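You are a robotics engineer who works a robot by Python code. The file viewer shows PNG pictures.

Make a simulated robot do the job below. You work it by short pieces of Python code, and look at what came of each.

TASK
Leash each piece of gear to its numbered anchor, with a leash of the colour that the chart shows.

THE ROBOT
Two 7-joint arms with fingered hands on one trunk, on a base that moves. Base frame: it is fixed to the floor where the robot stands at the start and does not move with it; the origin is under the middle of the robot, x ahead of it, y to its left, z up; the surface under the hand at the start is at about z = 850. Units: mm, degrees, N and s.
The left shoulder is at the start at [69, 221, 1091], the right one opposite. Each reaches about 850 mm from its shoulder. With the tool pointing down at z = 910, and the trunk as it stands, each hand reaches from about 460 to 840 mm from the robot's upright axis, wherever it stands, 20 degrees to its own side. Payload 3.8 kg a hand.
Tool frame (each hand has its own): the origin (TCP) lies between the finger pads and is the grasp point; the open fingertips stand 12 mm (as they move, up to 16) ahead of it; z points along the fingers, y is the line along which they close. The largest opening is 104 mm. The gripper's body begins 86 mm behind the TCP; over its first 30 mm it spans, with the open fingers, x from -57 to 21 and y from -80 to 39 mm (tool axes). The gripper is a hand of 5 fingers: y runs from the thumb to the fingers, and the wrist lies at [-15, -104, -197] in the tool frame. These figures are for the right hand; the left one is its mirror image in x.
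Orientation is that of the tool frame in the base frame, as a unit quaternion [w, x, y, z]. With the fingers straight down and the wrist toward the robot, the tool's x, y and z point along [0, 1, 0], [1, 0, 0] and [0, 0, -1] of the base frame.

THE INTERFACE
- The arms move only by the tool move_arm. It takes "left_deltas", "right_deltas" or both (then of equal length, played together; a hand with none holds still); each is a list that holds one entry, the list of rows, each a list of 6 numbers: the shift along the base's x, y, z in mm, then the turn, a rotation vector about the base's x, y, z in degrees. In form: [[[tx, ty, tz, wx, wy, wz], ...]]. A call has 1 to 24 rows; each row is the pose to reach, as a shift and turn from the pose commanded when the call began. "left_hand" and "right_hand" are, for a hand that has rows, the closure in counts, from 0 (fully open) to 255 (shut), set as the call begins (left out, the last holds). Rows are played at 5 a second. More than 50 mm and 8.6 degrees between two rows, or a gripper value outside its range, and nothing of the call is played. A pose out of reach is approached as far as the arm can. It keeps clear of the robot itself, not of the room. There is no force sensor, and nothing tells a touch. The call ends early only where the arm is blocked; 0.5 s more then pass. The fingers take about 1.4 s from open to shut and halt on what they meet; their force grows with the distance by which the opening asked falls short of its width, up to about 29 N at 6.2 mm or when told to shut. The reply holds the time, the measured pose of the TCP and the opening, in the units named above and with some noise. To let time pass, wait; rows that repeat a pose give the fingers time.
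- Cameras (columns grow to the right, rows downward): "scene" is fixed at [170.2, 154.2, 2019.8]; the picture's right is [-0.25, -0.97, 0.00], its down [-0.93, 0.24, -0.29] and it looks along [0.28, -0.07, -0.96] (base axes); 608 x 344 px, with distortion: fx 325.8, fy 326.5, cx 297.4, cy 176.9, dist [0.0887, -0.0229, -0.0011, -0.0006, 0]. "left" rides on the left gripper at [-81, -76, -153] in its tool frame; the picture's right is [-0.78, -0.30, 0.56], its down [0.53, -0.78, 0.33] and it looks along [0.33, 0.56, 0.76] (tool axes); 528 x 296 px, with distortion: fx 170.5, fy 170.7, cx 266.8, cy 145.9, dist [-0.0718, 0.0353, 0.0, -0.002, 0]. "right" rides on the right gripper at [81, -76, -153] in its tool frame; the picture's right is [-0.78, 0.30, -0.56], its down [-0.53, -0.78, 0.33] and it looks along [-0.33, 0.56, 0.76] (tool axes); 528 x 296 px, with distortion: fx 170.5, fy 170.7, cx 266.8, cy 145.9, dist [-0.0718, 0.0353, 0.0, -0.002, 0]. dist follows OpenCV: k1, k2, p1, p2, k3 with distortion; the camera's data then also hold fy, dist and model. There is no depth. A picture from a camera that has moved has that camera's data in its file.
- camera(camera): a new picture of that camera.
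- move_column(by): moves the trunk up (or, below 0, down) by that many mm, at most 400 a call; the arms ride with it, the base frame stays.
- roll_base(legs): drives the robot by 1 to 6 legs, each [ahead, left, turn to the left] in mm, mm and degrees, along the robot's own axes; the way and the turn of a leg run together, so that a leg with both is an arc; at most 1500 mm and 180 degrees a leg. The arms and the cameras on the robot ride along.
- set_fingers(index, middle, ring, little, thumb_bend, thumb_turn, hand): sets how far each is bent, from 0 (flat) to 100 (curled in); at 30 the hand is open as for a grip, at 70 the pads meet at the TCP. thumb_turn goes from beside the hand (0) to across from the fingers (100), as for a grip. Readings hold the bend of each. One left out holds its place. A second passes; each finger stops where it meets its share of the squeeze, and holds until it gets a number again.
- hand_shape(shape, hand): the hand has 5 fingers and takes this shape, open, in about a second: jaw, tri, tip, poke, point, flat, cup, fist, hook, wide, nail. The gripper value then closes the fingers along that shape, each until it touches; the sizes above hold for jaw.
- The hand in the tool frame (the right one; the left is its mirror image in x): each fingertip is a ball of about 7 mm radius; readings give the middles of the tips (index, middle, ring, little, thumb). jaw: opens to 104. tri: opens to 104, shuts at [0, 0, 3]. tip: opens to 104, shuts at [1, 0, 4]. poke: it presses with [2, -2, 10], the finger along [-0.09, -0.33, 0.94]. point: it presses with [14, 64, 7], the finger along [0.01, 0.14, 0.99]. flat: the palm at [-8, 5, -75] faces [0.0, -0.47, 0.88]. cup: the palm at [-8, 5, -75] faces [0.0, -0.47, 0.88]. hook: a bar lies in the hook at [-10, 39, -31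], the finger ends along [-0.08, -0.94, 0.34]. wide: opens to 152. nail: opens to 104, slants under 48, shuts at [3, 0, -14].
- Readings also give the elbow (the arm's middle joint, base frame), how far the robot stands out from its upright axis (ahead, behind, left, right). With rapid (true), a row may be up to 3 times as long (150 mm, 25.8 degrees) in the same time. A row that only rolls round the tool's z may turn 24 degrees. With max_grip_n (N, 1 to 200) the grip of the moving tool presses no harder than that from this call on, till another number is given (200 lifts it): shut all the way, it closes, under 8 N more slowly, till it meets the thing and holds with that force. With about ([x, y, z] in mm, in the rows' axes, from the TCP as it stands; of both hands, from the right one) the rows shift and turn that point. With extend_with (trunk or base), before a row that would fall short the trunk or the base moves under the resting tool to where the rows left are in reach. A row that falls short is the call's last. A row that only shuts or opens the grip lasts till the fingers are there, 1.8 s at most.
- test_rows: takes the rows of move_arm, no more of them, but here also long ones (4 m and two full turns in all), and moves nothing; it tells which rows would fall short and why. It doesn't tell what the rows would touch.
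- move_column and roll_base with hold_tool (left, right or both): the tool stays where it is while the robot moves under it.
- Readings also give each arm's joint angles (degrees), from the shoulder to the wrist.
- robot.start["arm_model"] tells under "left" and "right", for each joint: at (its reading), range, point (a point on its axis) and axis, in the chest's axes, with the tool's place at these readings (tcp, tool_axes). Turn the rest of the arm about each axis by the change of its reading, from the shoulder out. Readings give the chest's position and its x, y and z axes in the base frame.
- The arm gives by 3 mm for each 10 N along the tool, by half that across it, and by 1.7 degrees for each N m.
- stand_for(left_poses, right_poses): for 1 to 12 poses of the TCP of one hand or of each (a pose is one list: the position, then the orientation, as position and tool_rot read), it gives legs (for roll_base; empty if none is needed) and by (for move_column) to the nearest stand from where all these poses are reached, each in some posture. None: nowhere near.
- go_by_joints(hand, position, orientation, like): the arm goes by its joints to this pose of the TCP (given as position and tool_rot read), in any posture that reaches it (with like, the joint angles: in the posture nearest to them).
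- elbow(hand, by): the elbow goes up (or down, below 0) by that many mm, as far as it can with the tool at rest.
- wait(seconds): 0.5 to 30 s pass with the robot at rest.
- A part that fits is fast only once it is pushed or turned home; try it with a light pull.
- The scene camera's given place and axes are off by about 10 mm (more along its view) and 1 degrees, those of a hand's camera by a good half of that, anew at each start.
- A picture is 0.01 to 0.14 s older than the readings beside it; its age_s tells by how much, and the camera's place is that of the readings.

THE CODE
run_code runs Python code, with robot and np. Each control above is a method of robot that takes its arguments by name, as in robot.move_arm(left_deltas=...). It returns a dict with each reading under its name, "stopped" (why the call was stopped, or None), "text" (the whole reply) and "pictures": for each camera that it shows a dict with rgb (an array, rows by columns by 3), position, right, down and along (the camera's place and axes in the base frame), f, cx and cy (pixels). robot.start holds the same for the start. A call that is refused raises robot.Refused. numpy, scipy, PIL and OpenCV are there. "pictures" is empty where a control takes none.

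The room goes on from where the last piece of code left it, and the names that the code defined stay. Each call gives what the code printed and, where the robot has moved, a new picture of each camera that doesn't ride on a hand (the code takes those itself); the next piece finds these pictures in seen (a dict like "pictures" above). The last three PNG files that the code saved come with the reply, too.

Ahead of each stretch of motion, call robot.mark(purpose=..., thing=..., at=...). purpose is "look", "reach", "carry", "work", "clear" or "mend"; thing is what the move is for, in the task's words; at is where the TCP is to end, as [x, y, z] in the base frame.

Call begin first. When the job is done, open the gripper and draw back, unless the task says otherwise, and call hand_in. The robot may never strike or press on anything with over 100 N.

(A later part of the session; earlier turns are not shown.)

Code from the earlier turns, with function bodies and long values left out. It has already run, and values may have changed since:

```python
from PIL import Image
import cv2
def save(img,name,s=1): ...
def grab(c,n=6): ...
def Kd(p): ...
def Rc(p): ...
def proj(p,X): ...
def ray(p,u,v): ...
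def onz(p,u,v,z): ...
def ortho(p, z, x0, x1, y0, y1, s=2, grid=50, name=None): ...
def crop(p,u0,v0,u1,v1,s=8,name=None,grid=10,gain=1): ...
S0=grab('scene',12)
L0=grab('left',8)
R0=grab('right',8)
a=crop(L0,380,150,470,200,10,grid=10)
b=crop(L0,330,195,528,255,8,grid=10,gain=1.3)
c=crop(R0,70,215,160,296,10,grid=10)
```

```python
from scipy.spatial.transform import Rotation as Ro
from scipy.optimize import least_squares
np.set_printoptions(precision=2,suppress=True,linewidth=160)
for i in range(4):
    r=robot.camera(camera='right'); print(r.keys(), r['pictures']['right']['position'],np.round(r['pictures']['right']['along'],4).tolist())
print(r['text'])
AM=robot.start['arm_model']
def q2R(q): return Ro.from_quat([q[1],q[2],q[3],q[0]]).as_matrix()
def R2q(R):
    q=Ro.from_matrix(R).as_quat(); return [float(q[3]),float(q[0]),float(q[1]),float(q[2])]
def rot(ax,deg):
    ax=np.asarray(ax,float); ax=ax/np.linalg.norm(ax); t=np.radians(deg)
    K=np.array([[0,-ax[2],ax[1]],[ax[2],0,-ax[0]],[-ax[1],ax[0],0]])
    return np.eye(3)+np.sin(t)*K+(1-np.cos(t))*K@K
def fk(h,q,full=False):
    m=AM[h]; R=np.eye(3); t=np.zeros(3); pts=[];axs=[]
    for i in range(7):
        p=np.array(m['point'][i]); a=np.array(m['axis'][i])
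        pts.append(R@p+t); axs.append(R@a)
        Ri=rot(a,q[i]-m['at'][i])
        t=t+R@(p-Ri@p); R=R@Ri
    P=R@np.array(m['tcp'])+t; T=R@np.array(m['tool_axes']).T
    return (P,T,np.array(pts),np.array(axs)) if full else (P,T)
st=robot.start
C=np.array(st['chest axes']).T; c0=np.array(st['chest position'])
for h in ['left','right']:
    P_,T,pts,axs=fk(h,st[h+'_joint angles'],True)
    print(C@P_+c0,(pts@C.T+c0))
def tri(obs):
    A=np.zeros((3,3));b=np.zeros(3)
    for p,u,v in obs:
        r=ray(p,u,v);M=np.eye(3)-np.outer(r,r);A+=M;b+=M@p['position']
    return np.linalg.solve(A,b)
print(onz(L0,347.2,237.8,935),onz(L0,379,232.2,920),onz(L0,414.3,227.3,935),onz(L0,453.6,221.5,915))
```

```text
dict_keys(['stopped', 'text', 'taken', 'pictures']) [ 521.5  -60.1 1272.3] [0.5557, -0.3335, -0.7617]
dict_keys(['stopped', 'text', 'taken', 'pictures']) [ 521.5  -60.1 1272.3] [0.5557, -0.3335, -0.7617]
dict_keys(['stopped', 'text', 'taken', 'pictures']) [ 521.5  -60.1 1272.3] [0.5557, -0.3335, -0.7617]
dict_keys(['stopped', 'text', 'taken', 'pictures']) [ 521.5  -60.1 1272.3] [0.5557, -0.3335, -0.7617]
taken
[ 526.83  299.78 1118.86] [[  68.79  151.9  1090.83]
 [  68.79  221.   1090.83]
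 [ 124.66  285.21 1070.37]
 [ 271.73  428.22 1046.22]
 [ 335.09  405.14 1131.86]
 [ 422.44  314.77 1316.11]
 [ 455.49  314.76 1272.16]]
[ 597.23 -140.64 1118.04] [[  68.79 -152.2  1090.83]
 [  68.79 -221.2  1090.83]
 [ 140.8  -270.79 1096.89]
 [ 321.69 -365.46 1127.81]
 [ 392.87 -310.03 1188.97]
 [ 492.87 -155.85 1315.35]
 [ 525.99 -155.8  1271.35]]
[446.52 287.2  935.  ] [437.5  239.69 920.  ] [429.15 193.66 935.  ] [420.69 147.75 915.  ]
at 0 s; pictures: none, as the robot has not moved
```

```python
def o2w(c,r,x1,y1,s,z): return np.array([x1-r/s,y1-c/s,z])
# correspondences from ortho pictures: (scene c.png, left a.png, right b.png)
corr={
'b2a':((962,135),(1255,139),(703,156)),
'b2b':((956,180),(1243,209),(694,227)),
'g1a':((920,382),(1189,522),(640,545)),
'g1b':((921,428),(1195,593),(646,615)),
'y2a':((646,305),(762,402),(210,431)),
'y2b':((649,351),(770,472),(219,500)),
'o1':((624,174),(736,194),(184,224)),
'o2':((602,260),(700,325),(148,356)),
'o3':((452,155),(466,168),None),
'o4':((497,143),(533,151),None),
'b1a':((760,553),(945,787),None),
'b1b':((743,596),(915,851),None),
'r2a':((273,683),(191,987),None),
'r2b':((293,724),(222,1049),None),
'r1a':((1196,438),None,(1073,630)),
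'r1b':((1183,484),None,(1056,698)),
'y1a':((1045,594),None,(843,874)),
'y1b':((1020,633),None,(805,931)),
}
OB=[]
for k,(s_,l_,r_) in corr.items():
    OB.append((k,'S',proj(S0,o2w(*s_,850,600,1.6,850))))
    if l_: OB.append((k,'L',proj(L0,o2w(*l_,830,520,2.5,856))))
    if r_: OB.append((k,'R',proj(R0,o2w(*r_,830,300,2.5,856))))
GS=[(435,318),(556,320),(666,305),(782,310),(893,289),(1004,291),(1121,273),(1235,264),(1343,266),(1461,251)]
AS=[(462,600),(575,592),(687,584),(800,576),(911,568),(1023,560),(1135,552),(1247,545),(1360,537),(1473,530)]
for i,(c,r) in enumerate(GS): OB.append(('G%d'%(i+1),'S',np.array([190+c/8,165+r/8])))
for i,uv in enumerate([(347.2,237.8),(379,232.2),(414.3,227.3),(453.6,221.5),(526.3,217.8)]): OB.append(('G%d'%(i+1),'L',np.array(uv)))
def adj(p,d):
    q=dict(p); R=Ro.from_rotvec(np.radians(d[3:6])).as_matrix()
    q['position']=np.array(p['position'])+d[:3]
    for k in ['right','down','along']: q[k]=R@np.array(p[k])
    return q
names=list(corr)
def unpack(x):
    cams={'S':adj(S0,x[0:6]),'L':adj(L0,x[6:12]),'R':adj(R0,x[12:18])}
    pts={k:np.array([x[19+2*i],x[20+2*i],x[18]]) for i,k in enumerate(names)}
    o=19+2*len(names)
    gx,gy,ang,pitch=x[o:o+4]
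    d=np.array([-np.sin(np.radians(ang)),-np.cos(np.radians(ang))])
    for i in range(10): pts['G%d'%(i+1)]=np.r_[np.array([gx,gy])+d*pitch*i,x[o+4+i]]
    return cams,pts
def res(x):
    cams,pts=unpack(x)
    r=[(proj(cams[c],pts[k])-uv)/.3 for k,c,uv in OB]
    return np.r_[np.concatenate(r),x[0:3]/8,x[3:6]/.8,x[6:9]/4,x[9:12]/.5,x[12:15]/4,x[15:18]/.5]
x0=np.r_[np.zeros(18),856,np.concatenate([o2w(*corr[k][0],850,600,1.6,850)[:2]+[5,15] for k in names]),446,287,10.7,48,np.full(10,930)]
sol=least_squares(res,x0); x=sol.x
print(x[:18].reshape(3,6),x[18],np.std(res(x)),x[-14:])
cams,pts=unpack(x)
for k,v in pts.items(): print(k,v)
S1=cams['S']
for z in (880,895):
  print([onz(S1,190+c/8,165+r/8,z)[:2].round(1).tolist() for c,r in AS])
```

```text
[[ 0.63  5.25 -2.04  0.47 -0.46  0.31]
 [-3.43 -0.44  2.75 -0.02  0.02  0.24]
 [ 3.28 -0.88 -2.24  0.26 -0.44 -0.49]] 856.3989299844998 0.47381822708532395 [442.36 287.45  10.21  48.52 933.99 914.9  927.72 904.72 928.87 911.44 932.11 934.37 917.28 929.6 ]
b2a [773.99  17.53 856.4 ]
b2b [745.82  21.72 856.4 ]
g1a [619.13  43.66 856.4 ]
g1b [590.82  41.35 856.4 ]
y2a [666.41 215.54 856.4 ]
y2b [638.63 212.1  856.4 ]
o1 [749.84 226.15 856.4 ]
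o2 [696.78 240.52 856.4 ]
o3 [760.63 335.03 856.4 ]
o4 [767.82 307.67 856.4 ]
b1a [512.35 141.31 856.4 ]
b1b [486.43 153.02 856.4 ]
r2a [430.59 444.32 856.4 ]
r2b [405.57 431.72 856.4 ]
r1a [ 583.83 -128.28  856.4 ]
r1b [ 556.52 -121.08  856.4 ]
y1a [487.4  -35.86 856.4 ]
y1b [464.74 -20.66 856.4 ]
G1 [442.36 287.45 933.99]
G2 [433.76 239.7  914.9 ]
G3 [425.16 191.94 927.72]
G4 [416.55 144.18 904.72]
G5 [407.95  96.43 928.87]
G6 [399.35  48.67 911.44]
G7 [390.75   0.92 932.11]
G8 [382.15 -46.84 934.37]
G9 [373.54 -94.6  917.28]
G10 [ 364.94 -142.35  929.6 ]
[[332.4, 306.5], [323.7, 258.8], [315.2, 211.4], [306.5, 163.4], [298.1, 116.2], [289.7, 68.4], [281.3, 20.7], [272.5, -26.9], [264.2, -74.9], [255.5, -122.7]]
[[330.3, 304.6], [321.7, 257.5], [313.2, 210.7], [304.7, 163.4], [296.4, 116.7], [288.1, 69.6], [279.8, 22.5], [271.2, -24.4], [263.0, -71.8], [254.4, -119.0]]
at 0 s; pictures: none, as the robot has not moved
```

```python
UP=np.array([0,0,1.])
def hv(deg): return np.array([np.cos(np.radians(deg)),np.sin(np.radians(deg)),0])
SG={'right':1,'left':-1}
def Rpick(h,yaw,th,roll=0):
    a=hv(yaw); t=np.radians(th)
    z=a*np.sin(t)-UP*np.cos(t); x=SG[h]*(a*np.cos(t)+UP*np.sin(t)); y=np.cross(z,x)
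    R=np.array([x,y,z]).T
    if roll:
        Rr=rot(np.cross(y,UP),roll); R=Rr@R   # finger side up
    return R
def Rins(h,yaw,th):
    f=hv(yaw); t=np.radians(th)
    z=-UP*np.sin(t)+f*np.cos(t); x=SG[h]*(-UP*np.cos(t)-f*np.sin(t)); y=np.cross(z,x)
    return np.array([x,y,z]).T
def chest(bx,by,hd,dz=0):
    Rz=rot(UP,hd); return np.array([bx,by,0])+Rz@np.array([27.1,0,1098.8+dz]),Rz@C
LIM={h:np.array(AM[h]['range']) for h in SG}
def ik(h,P,R,ch,q0,it=60,center=0.02):
    c,Cx=ch; Pl=Cx.T@(P-c); Rl=Cx.T@R; q=np.array(q0,float); lo,hi=LIM[h].T
    for i in range(it):
        p,T,pts,axs=fk(h,q,True)
        e=np.r_[Pl-p,200*Ro.from_matrix(Rl@T.T).as_rotvec()]
        if np.linalg.norm(e)<.3 and i>it//2: break
        J=np.vstack([np.cross(axs,p-pts).T,200*axs.T])
        Ji=J.T@np.linalg.inv(J@J.T+100*np.eye(6))
        n=(q-(lo+hi)/2)/((hi-lo)/2)
        g=-center*20*n**5 if i<it//2 else 0*n
        dq=Ji@e+(np.eye(7)-Ji@J)@g
        m=np.abs(dq).max()
        if m>.3: dq*=.3/m
        q=np.clip(q+np.degrees(dq),lo,hi)
    p,T,pts,axs=fk(h,q,True)
    e=np.r_[Pl-p,200*Ro.from_matrix(Rl@T.T).as_rotvec()]
    return q,np.linalg.norm(e),pts@Cx.T+c
qR=np.array(st['right_joint angles']); qL=np.array(st['left_joint angles'])
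qRf=qR+[0,0,0,0,180,-201,180]
for bx in (-100,-200,-280):
  ch=chest(bx,60,-10)
  print('base',bx)
  for nm,q0 in (('cur',qR),('flip',qRf)):
    for lab,P_,R_ in [('pick red1',[556,-121,857],Rpick('right',77,35)),('pick blue1',[512,141,857],Rpick('right',66,35)),('pick fwd',[560,-60,857],Rpick('right',10,35)),
        ('insG10',[365,-142,945],Rins('right',-10,35)),('insA10',[255,-122,892],Rins('right',-10,35)),('insA6',[290,68,892],Rins('right',-10,35)),('insA6 y-40',[290,68,892],Rins('right',-40,35))]:
        q,e,pts=ik('right',np.array(P_,float),R_,ch,q0)
        print(nm,lab,q.round(0),round(e,1),'elb',pts[3].round(0),'wr',pts[5].round(0))
```

```text
base -100
cur pick red1 [  90.   39.  -85.   82. -109.   37. -117.] 0.0 elb [ 135. -370. 1041.] wr [ 426. -220. 1010.]
cur pick blue1 [ 104.    4. -105.   82. -136.   54.  -53.] 0.0 elb [ 217. -213. 1092.] wr [ 366.   69. 1010.]
cur pick fwd [ 109.    4. -114.   73. -125.   82.  -21.] 0.0 elb [ 215. -216. 1116.] wr [ 418.   21. 1010.]
cur insG10 [ 155.   65. -147.  139. -150.   19. -172.] 22.5 elb [ -18. -442. 1185.] wr [ 197. -214. 1082.]
cur insA10 [  62.  101.  -77.  144. -164.   25. -172.] 188.4 elb [-139. -454. 1112.] wr [ 119. -292.  988.]
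cur insA6 [ 127.   17. -122.  141. -164.   64. -131.] 8.4 elb [ 177. -276. 1200.] wr [ 121.   -8. 1017.]
cur insA6 y-40 [ 136.   -8. -116.  129. -134.   86. -110.] 0.0 elb [ 179. -147. 1238.] wr [ 106.   86. 1017.]
flip pick red1 [ 71.  34. -58.  82.  59. -50.  54.] 0.0 elb [ 126. -350.  973.] wr [ 426. -220. 1010.]
flip pick blue1 [ 74.   3. -71.  82.  22. -68. 101.] 0.0 elb [ 187. -203.  960.] wr [ 366.   69. 1010.]
flip pick fwd [ 67.   0. -55.  73.  -5. -99. 125.] 0.0 elb [ 176. -190.  938.] wr [ 418.   21. 1010.]
flip insG10 [ 74.  76. -65. 139.  54. -36. -33.] 0.0 elb [ -30. -457. 1055.] wr [ 196. -218. 1070.]
flip insA10 [ 59. 101. -71. 144.  15. -25.  -4.] 187.3 elb [-140. -454. 1119.] wr [ 123. -295. 1000.]
flip insA6 [ 74.  31. -88. 141.   9. -73.   1.] 0.0 elb [ 137. -334.  969.] wr [ 121.   -8. 1017.]
flip insA6 y-40 [ 116.    0. -110.  129.   34.  -98.   56.] 0.0 elb [ 212. -194. 1154.] wr [ 106.   86. 1017.]
base -200
cur pick red1 [  90.   14.  -77.   37.  -90.   39. -150.] 0.0 elb [ 100. -260. 1037.] wr [ 426. -220. 1010.]
cur pick blue1 [  98.  -10. -101.   45. -122.   42.  -79.] 0.0 elb [ 118. -140. 1066.] wr [ 366.   69. 1010.]
cur pick fwd [  96.  -21. -109.   14. -124.   66.  -49.] 3.3 elb [ 106.  -87. 1055.] wr [ 414.   19. 1010.]
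cur insG10 [ 141.   49. -139.  117. -151.   10. -166.] 0.0 elb [ -40. -405. 1204.] wr [ 196. -218. 1070.]
cur insA10 [ 125.   69. -130.  140. -163.   26. -172.] 0.2 elb [ -97. -451. 1123.] wr [  86. -198. 1017.]
cur insA6 [ 119.   22. -118.  124. -164.   49. -145.] 0.0 elb [  79. -301. 1162.] wr [ 121.   -8. 1017.]
cur insA6 y-40 [ 130.   -2. -121.  115. -141.   74. -122.] 0.0 elb [  93. -178. 1213.] wr [ 106.   86. 1017.]
flip pick red1 [ 83.  11. -55.  37.  70. -45.  28.] 0.0 elb [  98. -249. 1013.] wr [ 426. -220. 1010.]
flip pick blue1 [ 85. -10. -75.  45.  36. -50.  91.] 0.0 elb [ 109. -137. 1018.] wr [ 366.   69. 1010.]
flip pick fwd [ 90. -21. -69.  14.  15. -69. 127.] 3.3 elb [ 105.  -87. 1049.] wr [ 414.   19. 1010.]
flip insG10 [ 79.  59. -68. 117.  61. -37. -45.] 0.0 elb [ -53. -431. 1034.] wr [ 196. -218. 1070.]
flip insA10 [ 66.  72. -70. 140.  35. -34. -23.] 0.0 elb [-123. -452. 1033.] wr [  86. -198. 1017.]
flip insA6 [ 77.  29. -82. 124.  18. -60.  -7.] 0.0 elb [  48. -327.  980.] wr [ 121.   -8. 1017.]
flip insA6 y-40 [ 93.  10. -96. 115.  16. -91.  27.] 0.0 elb [ 107. -242. 1042.] wr [ 106.   86. 1017.]
base -280
cur pick red1 [  90.   -7.  -64.    2.  -88.   39. -172.] 89.1 elb [  36. -158. 1046.] wr [ 355. -191.  972.]
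cur pick blue1 [  90.  -23. -100.    2. -100.   33. -112.] 121.3 elb [  18.  -74. 1033.] wr [337. -16. 974.]
cur pick fwd [  95.  -14. -100.   19. -136.   64.  -48.] 78.5 elb [  33. -118. 1050.] wr [341. -16. 999.]
cur insG10 [ 135.   36. -138.   98. -151.    1. -159.] 0.0 elb [ -66. -362. 1209.] wr [ 196. -218. 1070.]
cur insA10 [ 122.   56. -125.  123. -159.   20. -170.] 0.0 elb [-119. -426. 1137.] wr [  86. -198. 1017.]
cur insA6 [ 118.   19. -118.  108. -160.   36. -150.] 0.0 elb [   8. -284. 1157.] wr [ 121.   -8. 1017.]
cur insA6 y-40 [ 125.   -2. -122.   99. -142.   64. -131.] 0.0 elb [  22. -182. 1190.] wr [ 106.   86. 1017.]
flip pick red1 [ 90.  -7. -58.   2.  86. -39.   7.] 88.2 elb [  37. -158. 1049.] wr [ 356. -188.  974.]
flip pick blue1 [ 90. -23. -88.   2.  66. -33.  69.] 123.3 elb [  19.  -74. 1039.] wr [337. -16. 975.]
flip pick fwd [ 90. -14. -76.  19.  19. -66. 128.] 78.3 elb [  31. -117. 1041.] wr [ 341.  -16. 1000.]
flip insG10 [ 82.  46. -68.  98.  70. -36. -58.] 0.0 elb [ -78. -396. 1027.] wr [ 196. -218. 1070.]
flip insA10 [ 72.  60. -71. 123.  45. -33. -34.] 0.0 elb [-146. -432. 1016.] wr [  86. -198. 1017.]
flip insA6 [ 79.  24. -79. 108.  25. -50. -15.] 0.0 elb [ -15. -306.  988.] wr [ 121.   -8. 1017.]
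flip insA6 y-40 [ 86.   9. -88.  99.  13. -80.  15.] 0.0 elb [  23. -232. 1014.] wr [ 106.   86. 1017.]
at 0 s; pictures: none, as the robot has not moved
```

```python
TH=25
poses=[('pick red1',[556,-121,857],Rpick('right',76,TH)),('pickB',[545,-140,857],Rpick('right',15,TH)),
        ('insG10',[365,-142,942],Rins('right',-10,TH)),('insA9',[264,-75,892],Rins('right',-10,TH))]
for by in (0,80,160):
  for bx in (-150,-200):
    for dz in (0,):
      ch=chest(bx,by,-10,dz); print('base',bx,by,dz)
      for lab,P_,R_ in poses:
        q,e,pts=ik('right',np.array(P_,float),R_,ch,[75,30,-65,90,40,-50,20])
        print('  ',lab,q.round(0),round(e,1),'elb',pts[3].round(0),'wr',pts[5].round(0))
r=robot.stand_for(right_poses=[list(map(float,P_))+R2q(R_) for _,P_,R_ in poses]); print(r['text'])
```

```text
base -150 0 0
   pick red1 [ 79.  15. -59.  63.  47. -57.  54.] 0.0 elb [ 134. -327.  990.] wr [ 431. -190. 1029.]
   pickB [ 76.  -3. -54.  56.   4. -93. 113.] 0.0 elb [ 148. -237.  981.] wr [ 424.  -64. 1029.]
   insG10 [ 72.  58. -70. 133.  26. -40. -21.] 0.0 elb [  -7. -487. 1012.] wr [ 177. -215. 1039.]
   insA9 [ 56.  52. -75. 144.  -2. -56. -12.] 22.5 elb [ -15. -463.  950.] wr [  87. -151.  981.]
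base -200 0 0
   pick red1 [ 87.   2. -60.  35.  56. -49.  41.] 0.0 elb [ 111. -266. 1028.] wr [ 431. -190. 1029.]
   pickB [ 92. -20. -59.  11.  13. -71. 111.] 0.3 elb [ 108. -152. 1062.] wr [ 424.  -64. 1029.]
   insG10 [ 75.  52. -71. 122.  31. -37. -27.] 0.0 elb [ -28. -471. 1010.] wr [ 177. -215. 1039.]
   insA9 [ 62.  48. -75. 138.   4. -51. -13.] 0.0 elb [ -41. -454.  957.] wr [  76. -148.  989.]
base -150 80 0
   pick red1 [ 77.  22. -55.  63.  54. -56.  44.] 0.0 elb [ 118. -282.  989.] wr [ 431. -190. 1029.]
   pickB [ 71.   5. -46.  64.   1. -91. 105.] 0.0 elb [ 133. -200.  958.] wr [ 424.  -64. 1029.]
   insG10 [ 72.  73. -68. 131.  40. -26. -32.] 0.0 elb [ -69. -434. 1044.] wr [ 177. -215. 1039.]
   insA9 [ 54.  74. -70. 144.   1. -38.  -7.] 54.7 elb [ -93. -432. 1018.] wr [  97. -167.  974.]
base -200 80 0
   pick red1 [ 86.   9. -55.  35.  60. -50.  30.] 0.0 elb [ 103. -221. 1025.] wr [ 431. -190. 1029.]
   pickB [ 84.  -3. -53.  37.   8. -79. 107.] 0.0 elb [ 110. -162. 1016.] wr [ 424.  -64. 1029.]
   insG10 [ 76.  65. -70. 120.  47. -26. -40.] 0.0 elb [ -80. -421. 1034.] wr [ 177. -215. 1039.]
   insA9 [ 60.  66. -70. 140.   9. -36. -13.] 0.0 elb [-107. -421. 1003.] wr [  76. -148.  989.]
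base -150 160 0
   pick red1 [ 77.  28. -52.  58.  62. -55.  32.] 0.0 elb [ 106. -226.  996.] wr [ 431. -190. 1029.]
   pickB [ 69.  13. -41.  66.   3. -87.  99.] 0.0 elb [ 119. -161.  954.] wr [ 424.  -64. 1029.]
   insG10 [ 74.  83. -70. 125.  75. -15. -66.] 0.0 elb [-116. -362. 1071.] wr [ 177. -215. 1039.]
   insA9 [ 53.  92. -67. 144.  -5. -18.   4.] 26.8 elb [-156. -361. 1087.] wr [  84. -160.  984.]
base -200 160 0
   pick red1 [ 88.  10. -50.  23.  67. -50.  14.] 0.1 elb [ 104. -150. 1042.] wr [ 431. -190. 1029.]
   pickB [ 81.   5. -47.  41.   7. -76. 100.] 0.0 elb [ 102. -124. 1005.] wr [ 424.  -64. 1029.]
   insG10 [ 78.  74. -72. 115.  80. -18. -72.] 0.0 elb [-120. -356. 1055.] wr [ 177. -215. 1039.]
   insA9 [ 58.  82. -67. 138.  16. -19. -15.] 0.0 elb [-168. -360. 1053.] wr [  76. -148.  989.]
legs: [[0.0, 75.0, 0.0]]
by: 200.0
at 0 s; pictures: scene
```

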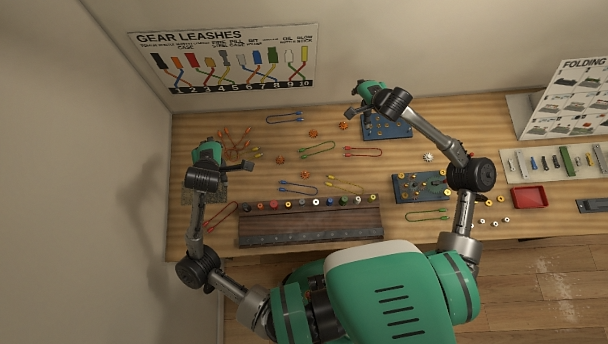

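```python
STATE=dict(st); LOG=[]
def upd(r):
    global STATE
    if 'right_position' in r: STATE=r; LOG.append({k:v for k,v in r.items() if k!='pictures'})
    if r.get('stopped'): print('STOPPED',r['stopped'])
    return r
def pose(h,s=None):
    s=s or STATE; return np.array(s[h+'_position'],float),q2R(s[h+'_tool_rot'])
PICS=[]
def shot(c,n=4,tag=''):
    p=grab(c,n); p['state']={k:v for k,v in STATE.items() if k not in('pictures','text','arm_model')}; p['tag']=tag; p['id']=len(PICS); PICS.append(p); return p
for p,c in ((S0,'scene'),(L0,'left'),(R0,'right')):
    p['state']={k:v for k,v in st.items() if k not in('pictures','text','arm_model')}; p['tag']='start'; p['id']=len(PICS); PICS.append(p)
robot.mark(purpose='reach',thing='red leash',at=[405,-170,1118])
r=upd(robot.roll_base(legs=[[-195,20,-10]])); print(r['text'])
r=upd(robot.hand_shape(shape='tip',hand='right')); print(r['text'])
L1=shot('left',6);R1=shot('right',6);S2=shot('scene',8)
save(L1['rgb'],'a.png',3);save(R1['rgb'],'b.png',3);save(S2['rgb'],'c.png',2.5)
```

```text
time: 2.2
left_position: [382.9, 241.4, 1118.2]
left_tool_rot: [-0.001, 0.766, 0.643, 0.0]
left_grip_width: 103.8
left_shape: jaw
left_bend: [30.0, 30.0, 30.0, 30.0, 30.0, 97.0]
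left_fingertips: [[-6.2, 58.0, 2.7], [11.1, 59.6, 3.9], [28.0, 59.3, -0.1], [42.4, 57.3, -19.0], [-0.1, -58.9, 2.0]]
left_joint angles: [81.8, 47.2, -20.2, 103.8, 57.8, -115.2, 26.5]
left_elbow: [151.3, 412.5, 1046.7]
right_position: [377.1, -204.3, 1117.0]
right_tool_rot: [0.0, 0.766, 0.643, -0.001]
right_grip_width: 103.5
right_shape: jaw
right_bend: [30.0, 30.0, 30.0, 30.0, 30.0, 97.0]
right_fingertips: [[6.8, 58.1, 3.3], [-10.6, 59.2, 3.8], [-27.6, 59.5, -0.3], [-42.6, 57.1, -18.5], [-0.2, -58.8, 2.3]]
right_joint angles: [106.7, 34.4, -58.2, 89.0, -116.7, 100.5, -135.3]
right_elbow: [66.2, -378.6, 1129.2]
trunk travel left (down, up): [-175.0, 281.0]
robot x, y, heading: [-190.8, 39.7, -9.9]
stands out: [675.0, 361.0, 507.0, 444.0]
chest position: [-157.3, 30.6, 1099.5]
chest axes: [[0.9635, -0.1696, -0.2071], [0.1734, 0.9849, -0.0002], [0.204, -0.0357, 0.9783]]
time: 3.1
left_position: [381.9, 241.5, 1119.0]
left_tool_rot: [0.0, 0.766, 0.643, 0.0]
left_grip_width: 103.8
left_shape: jaw
left_bend: [30.0, 30.0, 30.0, 30.0, 30.0, 97.0]
left_fingertips: [[-6.2, 58.0, 2.7], [11.1, 59.6, 3.9], [28.0, 59.3, -0.1], [42.4, 57.3, -19.0], [-0.1, -58.9, 2.0]]
left_joint angles: [81.8, 47.2, -20.2, 103.8, 57.8, -115.2, 26.5]
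left_elbow: [155.8, 412.3, 1047.7]
right_position: [375.3, -205.6, 1117.4]
right_tool_rot: [0.0, 0.766, 0.643, -0.001]
right_grip_width: 103.2
right_shape: tip
right_bend: [31.0, 92.0, 93.0, 93.0, 30.0, 97.0]
right_fingertips: [[-0.3, 58.0, 2.6], [-8.5, -2.4, -46.7], [-24.9, -7.1, -53.4], [-37.2, -8.7, -58.3], [-0.2, -58.8, 2.3]]
right_joint angles: [106.7, 34.4, -58.2, 89.0, -116.7, 100.5, -135.3]
right_elbow: [66.2, -378.6, 1129.2]
trunk travel left (down, up): [-175.0, 281.0]
robot x, y, heading: [-190.7, 39.6, -9.9]
stands out: [665.0, 361.0, 507.0, 445.0]
chest position: [-158.7, 32.4, 1098.7]
chest axes: [[0.9637, -0.1697, -0.2061], [0.1734, 0.9849, 0.0], [0.203, -0.0357, 0.9785]]
at 3 s; pictures: scene, a.png, b.png, c.png
```

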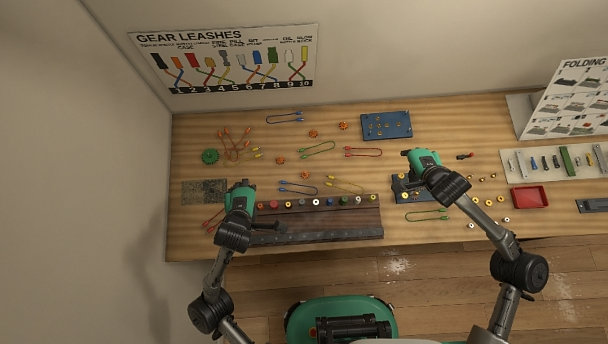

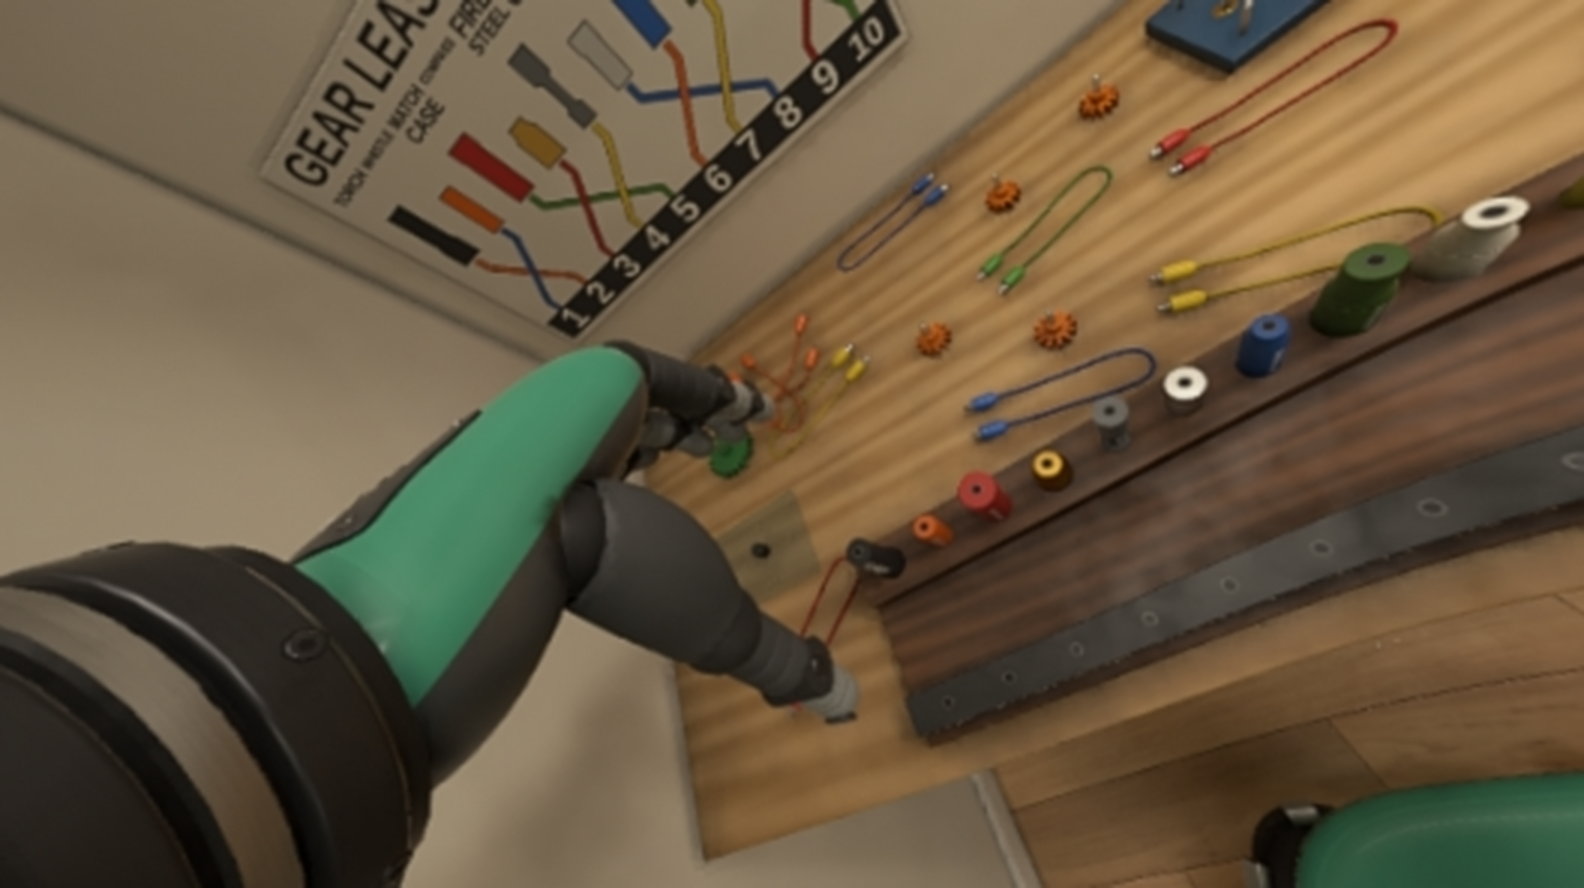

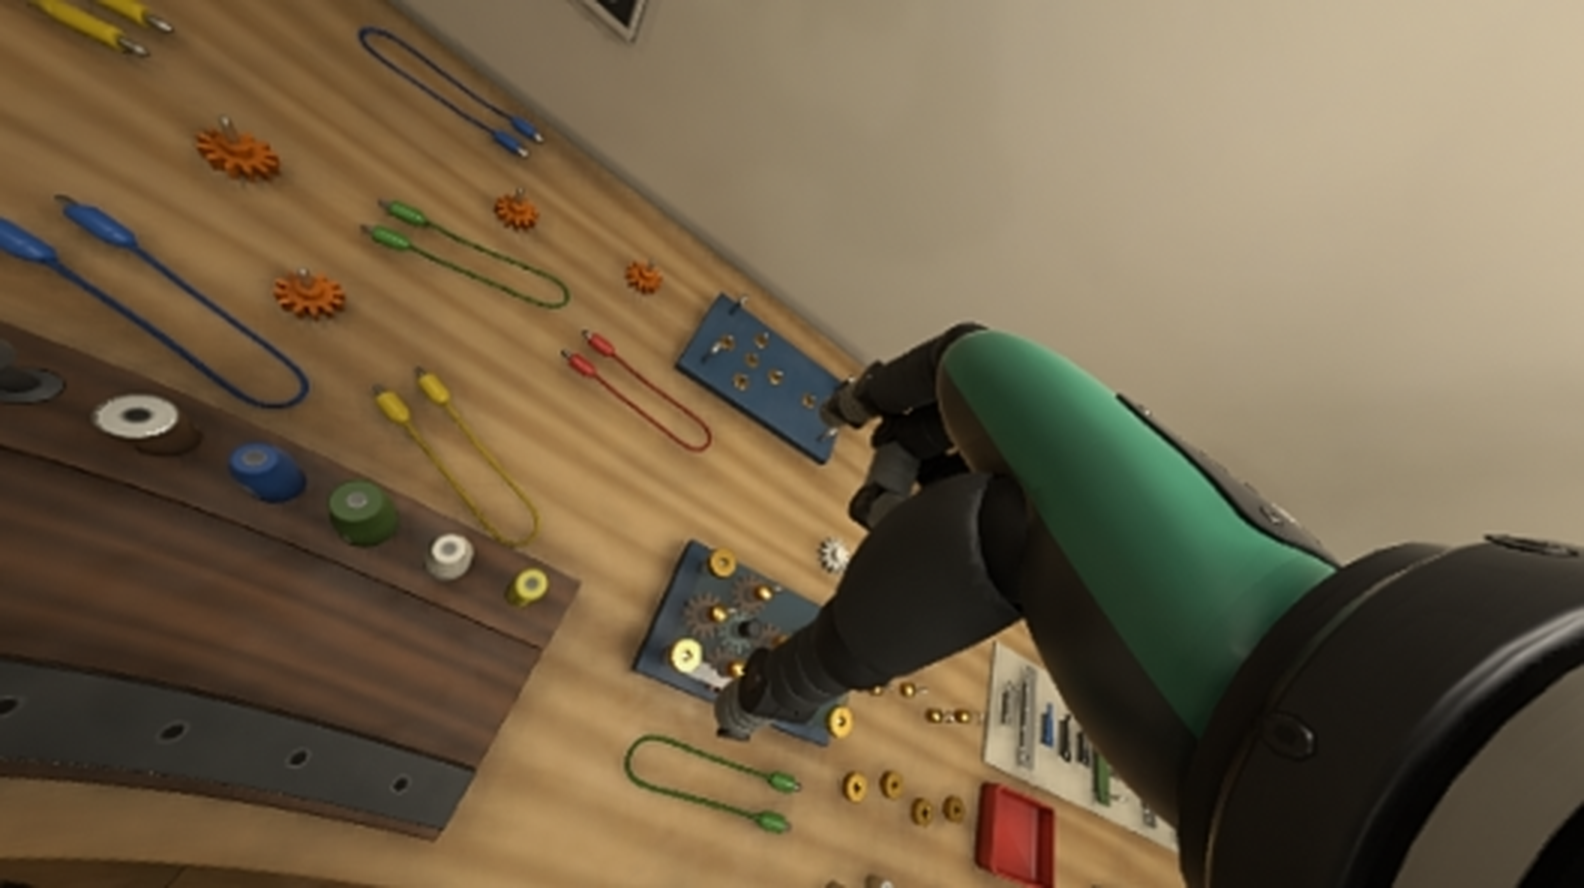

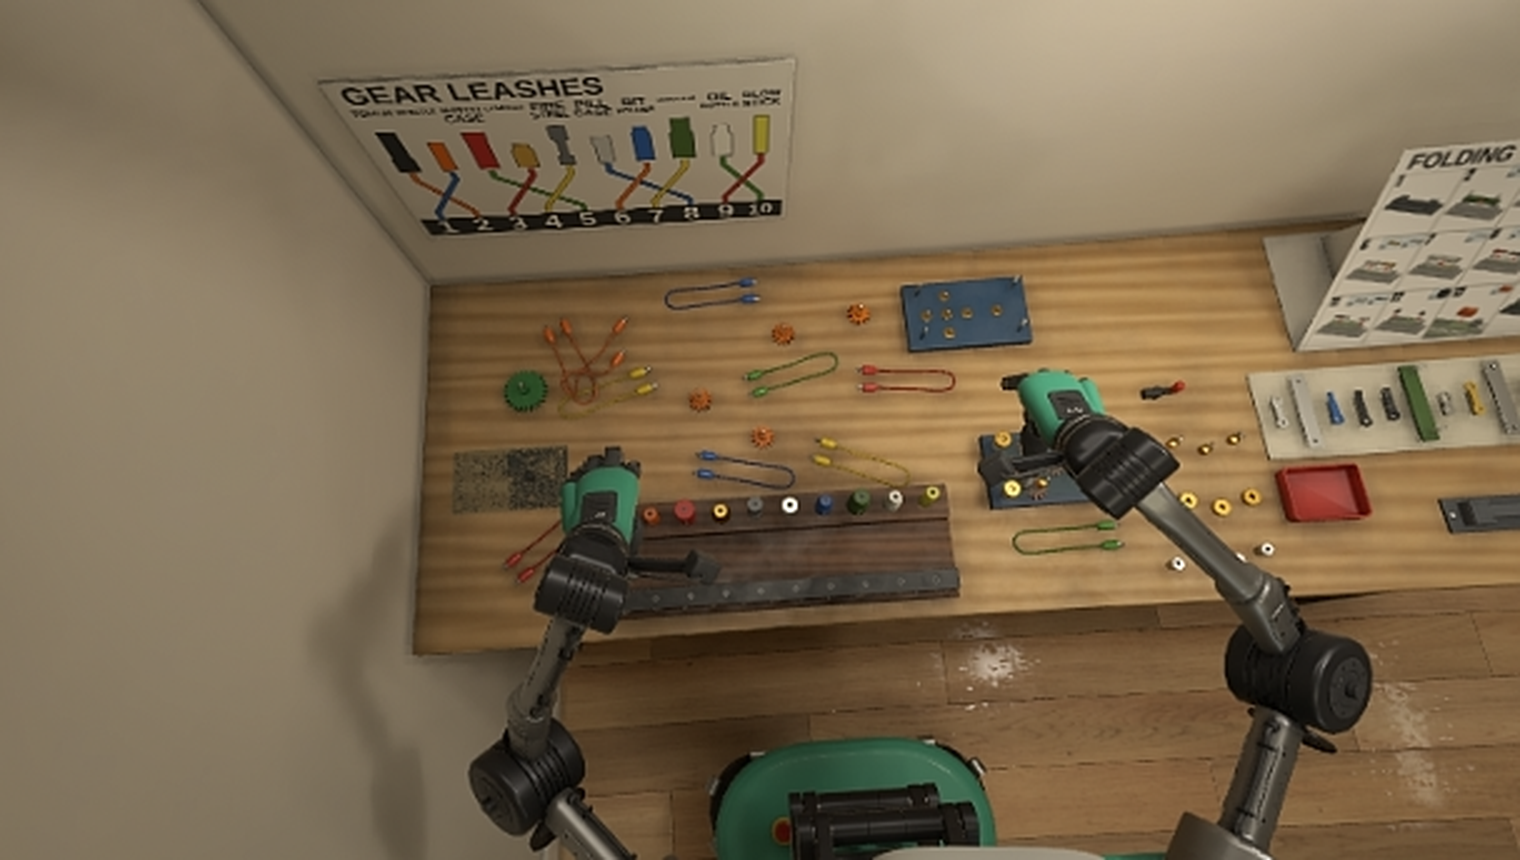

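```python
np.set_printoptions(precision=3,suppress=True,linewidth=160)
for p in PICS:
    if p['cam']=='scene': continue
    P_,R_=pose(p['cam'],p['state'])
    print(p['cam'],p['position'],R_.T@(p['position']-P_),(Rc(p)@R_).round(4).tolist())
for i in range(3):
    p=robot.camera(camera='right')['pictures']['right']; print(p['position'],p['along'].tolist())
r=robot.test_rows(right_deltas=[[[0,0,-1,0,0,0]]]); print(r.keys(),r['text'])
p=robot.camera(camera='right')['pictures']['right']; print(p['position'],p['along'].tolist())
```

```text
left [ 452.6  218.2 1270.9] [ -81.5  -73.8 -152.9] [[-0.7774, -0.2966, 0.5547], [0.5339, -0.7775, 0.3324], [0.3327, 0.5544, 0.7628]]
right [ 521.5  -60.1 1272.3] [  79.6  -76.4 -153.5] [[-0.7766, 0.2962, -0.5561], [-0.5346, -0.7768, 0.3327], [-0.3335, 0.5557, 0.7617]]
left [ 294.8  172.7 1271.4] [ -82.851  -73.861 -152.4  ] [[-0.7768, -0.2962, 0.5558], [0.5343, -0.7771, 0.3325], [0.3334, 0.5553, 0.7619]]
right [ 313.9 -112.6 1271.8] [  80.718  -76.784 -154.425] [[-0.7766, 0.2949, -0.5569], [-0.5347, -0.7759, 0.3348], [-0.3333, 0.5577, 0.7602]]
[ 313.9 -112.6 1271.8] [0.4903, -0.4259, -0.7604]
[ 313.9 -112.6 1271.8] [0.4903, -0.4259, -0.7604]
[ 313.9 -112.6 1271.8] [0.4903, -0.4259, -0.7604]
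dict_keys(['stopped', 'text', 'every row is in reach', 'right fingertips at the last pose, as now bent (base frame)', 'pictures']) every row is in reach
right fingertips at the last pose, as now bent (base frame): [[432.0, -215.0, 1114.0], [371.0, -213.0, 1163.0], [364.0, -228.0, 1170.0], [360.0, -239.0, 1174.0], [317.0, -195.0, 1115.0]]
[ 313.9 -112.6 1271.8] [0.4903, -0.4259, -0.7604]
at 3 s; pictures: scene
```

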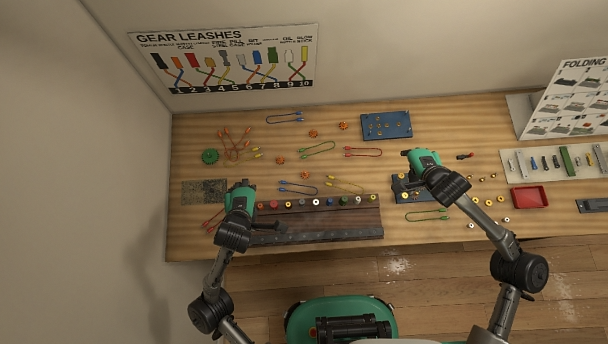

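```python
from scipy.optimize import minimize
from scipy.ndimage import map_coordinates
CAL={'left':np.zeros(6),'right':np.zeros(6),'scene':np.zeros(6)}   # correction in camera frame
def cal(p,d=None,e=None):
    d=CAL[p['cam']] if d is None else d
    R=Rc(p); U,_,Vt=np.linalg.svd(R); R=U@Vt
    pos=np.array(p['position'],float)+R.T@d[:3]
    R=Ro.from_rotvec(np.radians(d[3:6])).as_matrix()@R
    if e is not None:
        pos=pos+e[:3]; R=Ro.from_rotvec(np.radians(e[3:6])).as_matrix()@R
    q=dict(p); q['position']=pos; q['right'],q['down'],q['along']=R
    return q
def samp(p,uv):
    if 'fl' not in p: p['fl']=p['rgb'].astype(np.float32)
    uv=np.asarray(uv,np.float64); sh=uv.shape[:-1]; uv=uv.reshape(-1,2)
    return np.stack([map_coordinates(p['fl'][...,k],[uv[:,1],uv[:,0]],order=1,mode='nearest') for k in range(3)],-1).reshape(sh+(3,))
def symc(p,X,rad=7,search=3,step=1):
    rs=np.arange(.75,rad+.01,.5); an=np.linspace(0,2*np.pi,32,endpoint=False)
    off=np.stack([np.outer(rs,np.cos(an)),np.outer(rs,np.sin(an)),np.zeros((len(rs),32))],-1)
    w=rs[:,None,None]
    def cost(d):
        v=samp(p,proj(p,X+np.r_[d,0]+off))
        asym=(w*(v[:,:16]-v[:,16:])**2).sum()/2+.3*(w*(v-v.mean(1,keepdims=True))**2).sum()
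        tot=(w*(v-(w*v).sum((0,1))/(w.sum()*32))**2).sum()
        return asym/(tot+1e3)
    g=np.arange(-search,search+.01,step)
    b=min(((cost((i,j)),i,j) for i in g for j in g))
    s=minimize(cost,b[1:],method='Nelder-Mead',options=dict(xatol=.02,fatol=1e-5,initial_simplex=np.array(b[1:])+np.array([[0,0],[.5,0],[0,.5]])))
    Xn=X+np.r_[s.x,0]
    return proj(p,Xn),s.fun,Xn
def patch(p,X,half=12,s=5,mark=True):
    g=(np.arange(2*half*s)+.5)/s-half
    W=X+np.stack([-g[:,None]+0*g[None],-g[None]+0*g[:,None],np.zeros((len(g),len(g)))],-1)
    uv=proj(p,W).astype(np.float32); im=cv2.remap(p['rgb'],uv[...,0],uv[...,1],cv2.INTER_CUBIC)
    if mark: cv2.circle(im,(half*s,half*s),1,(0,255,255),-1)
    return im
def sheet(ims,n=10,name='a.png'):
    H=max(i.shape[0] for i in ims);W=max(i.shape[1] for i in ims)
    rows=(len(ims)+n-1)//n; out=np.zeros((rows*(H+2),min(n,len(ims))*(W+2),3),np.uint8)
    for k,i in enumerate(ims): out[k//n*(H+2):k//n*(H+2)+i.shape[0],k%n*(W+2):k%n*(W+2)+i.shape[1]]=i
    Image.fromarray(out).save(name)
LM={k:v.copy() for k,v in pts_.items()} if 'pts_' in dir() else {k:v.copy() for k,v in unpack(x)[1].items()}
for i,(c,r_) in enumerate(AS): LM['A%d'%(i+1)]=onz(S1,190+c/8,165+r_/8,879)
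seed={L1['id']:{'G1':(858,552),'G2':(926,526),'G3':(976,490),'G4':(1047,464),'G5':(1110,411),'G6':(1185,384),'G7':(1269,324),'G8':(1376,260),'G9':(1495,212),
 'A1':(948,702),'A2':(1009,677),'A3':(1077,650),'A4':(1149,619),'A5':(1229,585),'A6':(1322,548),'A7':(1432,507)},
 R1['id']:{'G6':(136,415),'G7':(254,457),'G8':(357,500),'G9':(450,549),'G10':(532,585),'A8':(175,731),'A9':(298,758),'A10':(400,784)},
 L0['id']:{k:tuple((uv+.5)*3-.5) for k,c,uv in OB if c=='L' and k in('G1','G2','G3','G4')},
 S0['id']:{**{'G%d'%(i+1):((190+c/8+.5)*3-.5,(165+r_/8+.5)*3-.5) for i,(c,r_) in enumerate(GS)},**{'A%d'%(i+1):((190+c/8+.5)*3-.5,(165+r_/8+.5)*3-.5) for i,(c,r_) in enumerate(AS)}}}
OBS={}; ims=[]
for pid,dd in seed.items():
    p=PICS[pid]
    for k,(u,v) in dd.items():
        X=onz(p,(u+.5)/3-.5,(v+.5)/3-.5,LM[k][2])
        uv,c_,Xn=symc(p,X,7,1,.5); OBS[(pid,k)]=(uv,.15 if p['cam']!='scene' else .15)
        im=patch(p,Xn); cv2.putText(im,'%d %s %.2f'%(pid,k,c_),(2,12),0,.4,(0,255,255),1); ims.append(im)
sheet(ims,12)
```

```text
at 3 s; pictures: a.png
```

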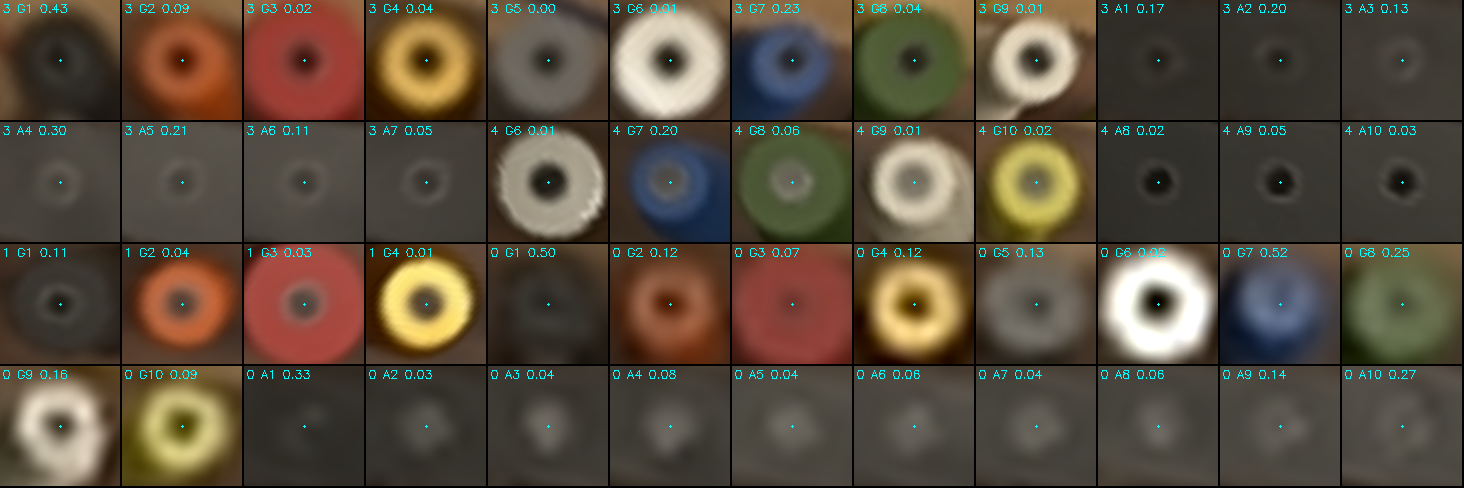

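```python
from scipy.special import ndtr
from scipy.spatial import ConvexHull
PR=6.0; PL=20.0; PT=4.5; PIN=10.; PINR=2.3   # barrel radius, length, taper, pin; origin = middle of barrel
def ring(c,a,s,r,n=20):
    a=a/np.linalg.norm(a); b=np.cross(a,[.3,.5,.81]); b/=np.linalg.norm(b); d=np.cross(a,b)
    t=np.linspace(0,2*np.pi,n,endpoint=False)[:,None]
    return c+a*s+r*(np.cos(t)*b+np.sin(t)*d)
def body_pts(c,a): return np.vstack([ring(c,a,PL/2,PR),ring(c,a,-PL/2,PR),ring(c,a,-PL/2-PT,2.8)])
def pin_pts(c,a): return np.vstack([ring(c,a,PL/2,PINR),ring(c,a,PL/2+PIN-1.5,PINR),ring(c,a,PL/2+PIN,1.)])
def sdist(uv,G):
    E=ConvexHull(uv).equations
    return (G@E[:,:2].T+E[:,2]).max(-1)
def chroma(v): 
    v=np.asarray(v,float)+4; return v/v.sum(-1,keepdims=True)
def plug_prep(p,c,a,mar=4):
    uv=proj(p,body_pts(c,a)); lo=np.floor(uv.min(0)-mar-2).astype(int); hi=np.ceil(uv.max(0)+mar+2).astype(int)
    lo=np.maximum(lo,0); hi=np.minimum(hi,[p['rgb'].shape[1]-1,p['rgb'].shape[0]-1])
    G=np.stack(np.meshgrid(np.arange(lo[0],hi[0]+1),np.arange(lo[1],hi[1]+1)),-1).reshape(-1,2)
    d=sdist(uv,G); G=G[d<mar]; d=d[d<mar]
    ch=chroma(p['rgb'][G[:,1],G[:,0]])
    fg=np.median(ch[d<=np.percentile(d,8)],0); bg=np.median(ch[d>mar*.5],0)
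    al=(ch-bg)@(fg-bg)/((fg-bg)@(fg-bg))
    return G,np.clip(al,-.1,1.1)
def plug_cov(p,c,a,G,sig=.8):
    d=sdist(proj(p,body_pts(c,a)),G)
    d2=sdist(proj(p,np.vstack([ring(c,a,-PL/2,1.6,8),ring(c,a,-PL/2-22,1.6,8)])),G)
    d3=sdist(proj(p,pin_pts(c,a)),G)
    return np.maximum(ndtr(-d/sig),.6*ndtr(-d2/sig)),d3
def fit_flat(ps,c,yaw,freez=False,it=2):
    c=np.array(c,float)
    for _ in range(it):
        D=[plug_prep(p,c,hv(yaw)) for p in ps]
        W=[(plug_cov(p,c,hv(yaw),G)[1]>.7)*1. for p,(G,al) in zip(ps,D)]
        def f(v):
            cc=c+np.r_[v[:2],v[3] if freez else 0]
            return np.concatenate([w*(plug_cov(p,cc,hv(yaw+v[2]),G)[0]-al) for p,(G,al),w in zip(ps,D,W)]+[[v[3]*1e-3]])
        s=least_squares(f,np.zeros(4),diff_step=None,loss='soft_l1',f_scale=.3,x_scale=[1,1,3,1],jac='3-point')
        c=c+np.r_[s.x[:2],s.x[3] if freez else 0]; yaw+=s.x[2]
    return c,yaw,np.sqrt(np.mean(s.fun**2))
def draw_hull(im,uv,u0,v0,s,col):
    h=uv[ConvexHull(uv).vertices]; cv2.polylines(im,[np.round((h-[u0,v0])*s*8).astype(np.int32)],True,col,1,cv2.LINE_AA,3)
def plug_view(p,c,a,half=None,size=150,gain=1,extra=None):
    m=proj(p,c+a*3); uv=proj(p,np.vstack([body_pts(c,a),pin_pts(c,a)]))
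    half=half or max(np.abs(uv-m).max()*1.3,6); s=size/2/half; u0,v0=m-half
    im=crop(p,u0,v0,u0+2*half+1e-6,v0+2*half+1e-6,s,grid=0,gain=gain)
    ov=im.copy()
    draw_hull(ov,proj(p,body_pts(c,a)),u0,v0,s,(255,255,255)); draw_hull(ov,proj(p,pin_pts(c,a)),u0,v0,s,(0,255,255))
    if extra is not None:
        for e in extra: draw_hull(ov,proj(p,e),u0,v0,s,(255,0,255))
    return cv2.addWeighted(im,.5,ov,.5,0)
YAW={'b2a':-95,'b2b':-95,'g1a':93,'g1b':92,'y2a':-88,'y2b':-86,'o1':-45,'o2':-45,'o3':10,'o4':8,'b1a':66,'b1b':66,'r2a':117,'r2b':117,'r1a':76,'r1b':76,'y1a':56,'y1b':56}
def e2d(p,d):
    R=Rc(p); Rw=Ro.from_rotvec(np.radians(d[3:6])).as_matrix()
    return np.r_[R@d[:3],np.degrees(Ro.from_matrix(R@Rw.T@R.T).as_rotvec())]
CAL={'scene':e2d(S0,x[0:6]),'left':e2d(L0,x[6:12]),'right':e2d(R0,x[12:18])}
vis={0:list(YAW),1:[k for k in YAW if corr[k][1]],2:[k for k in YAW if corr[k][2]],
 3:['b2a','b2b','g1a','g1b','y2a','y2b','o1','o2','b1a','b1b','r1a','r1b','y1a','y1b'],4:['b2a','b2b','g1a','g1b','b1a','r1a','r1b','y1a','y1b']}
ims=[]
for pid,ks in vis.items():
    p=cal(PICS[pid])
    for k in ks:
        c,yw,e=fit_flat([p],LM[k],YAW[k],it=3)
        OBS[(pid,k)]=(proj(p,c),.25)
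        im=plug_view(p,c,hv(yw),size=110); cv2.putText(im,'%d %s %d'%(pid,k,yw),(2,12),0,.4,(0,255,255),1); ims.append(im)
sheet(ims,13)
```

```text
at 3 s; pictures: a.png
```

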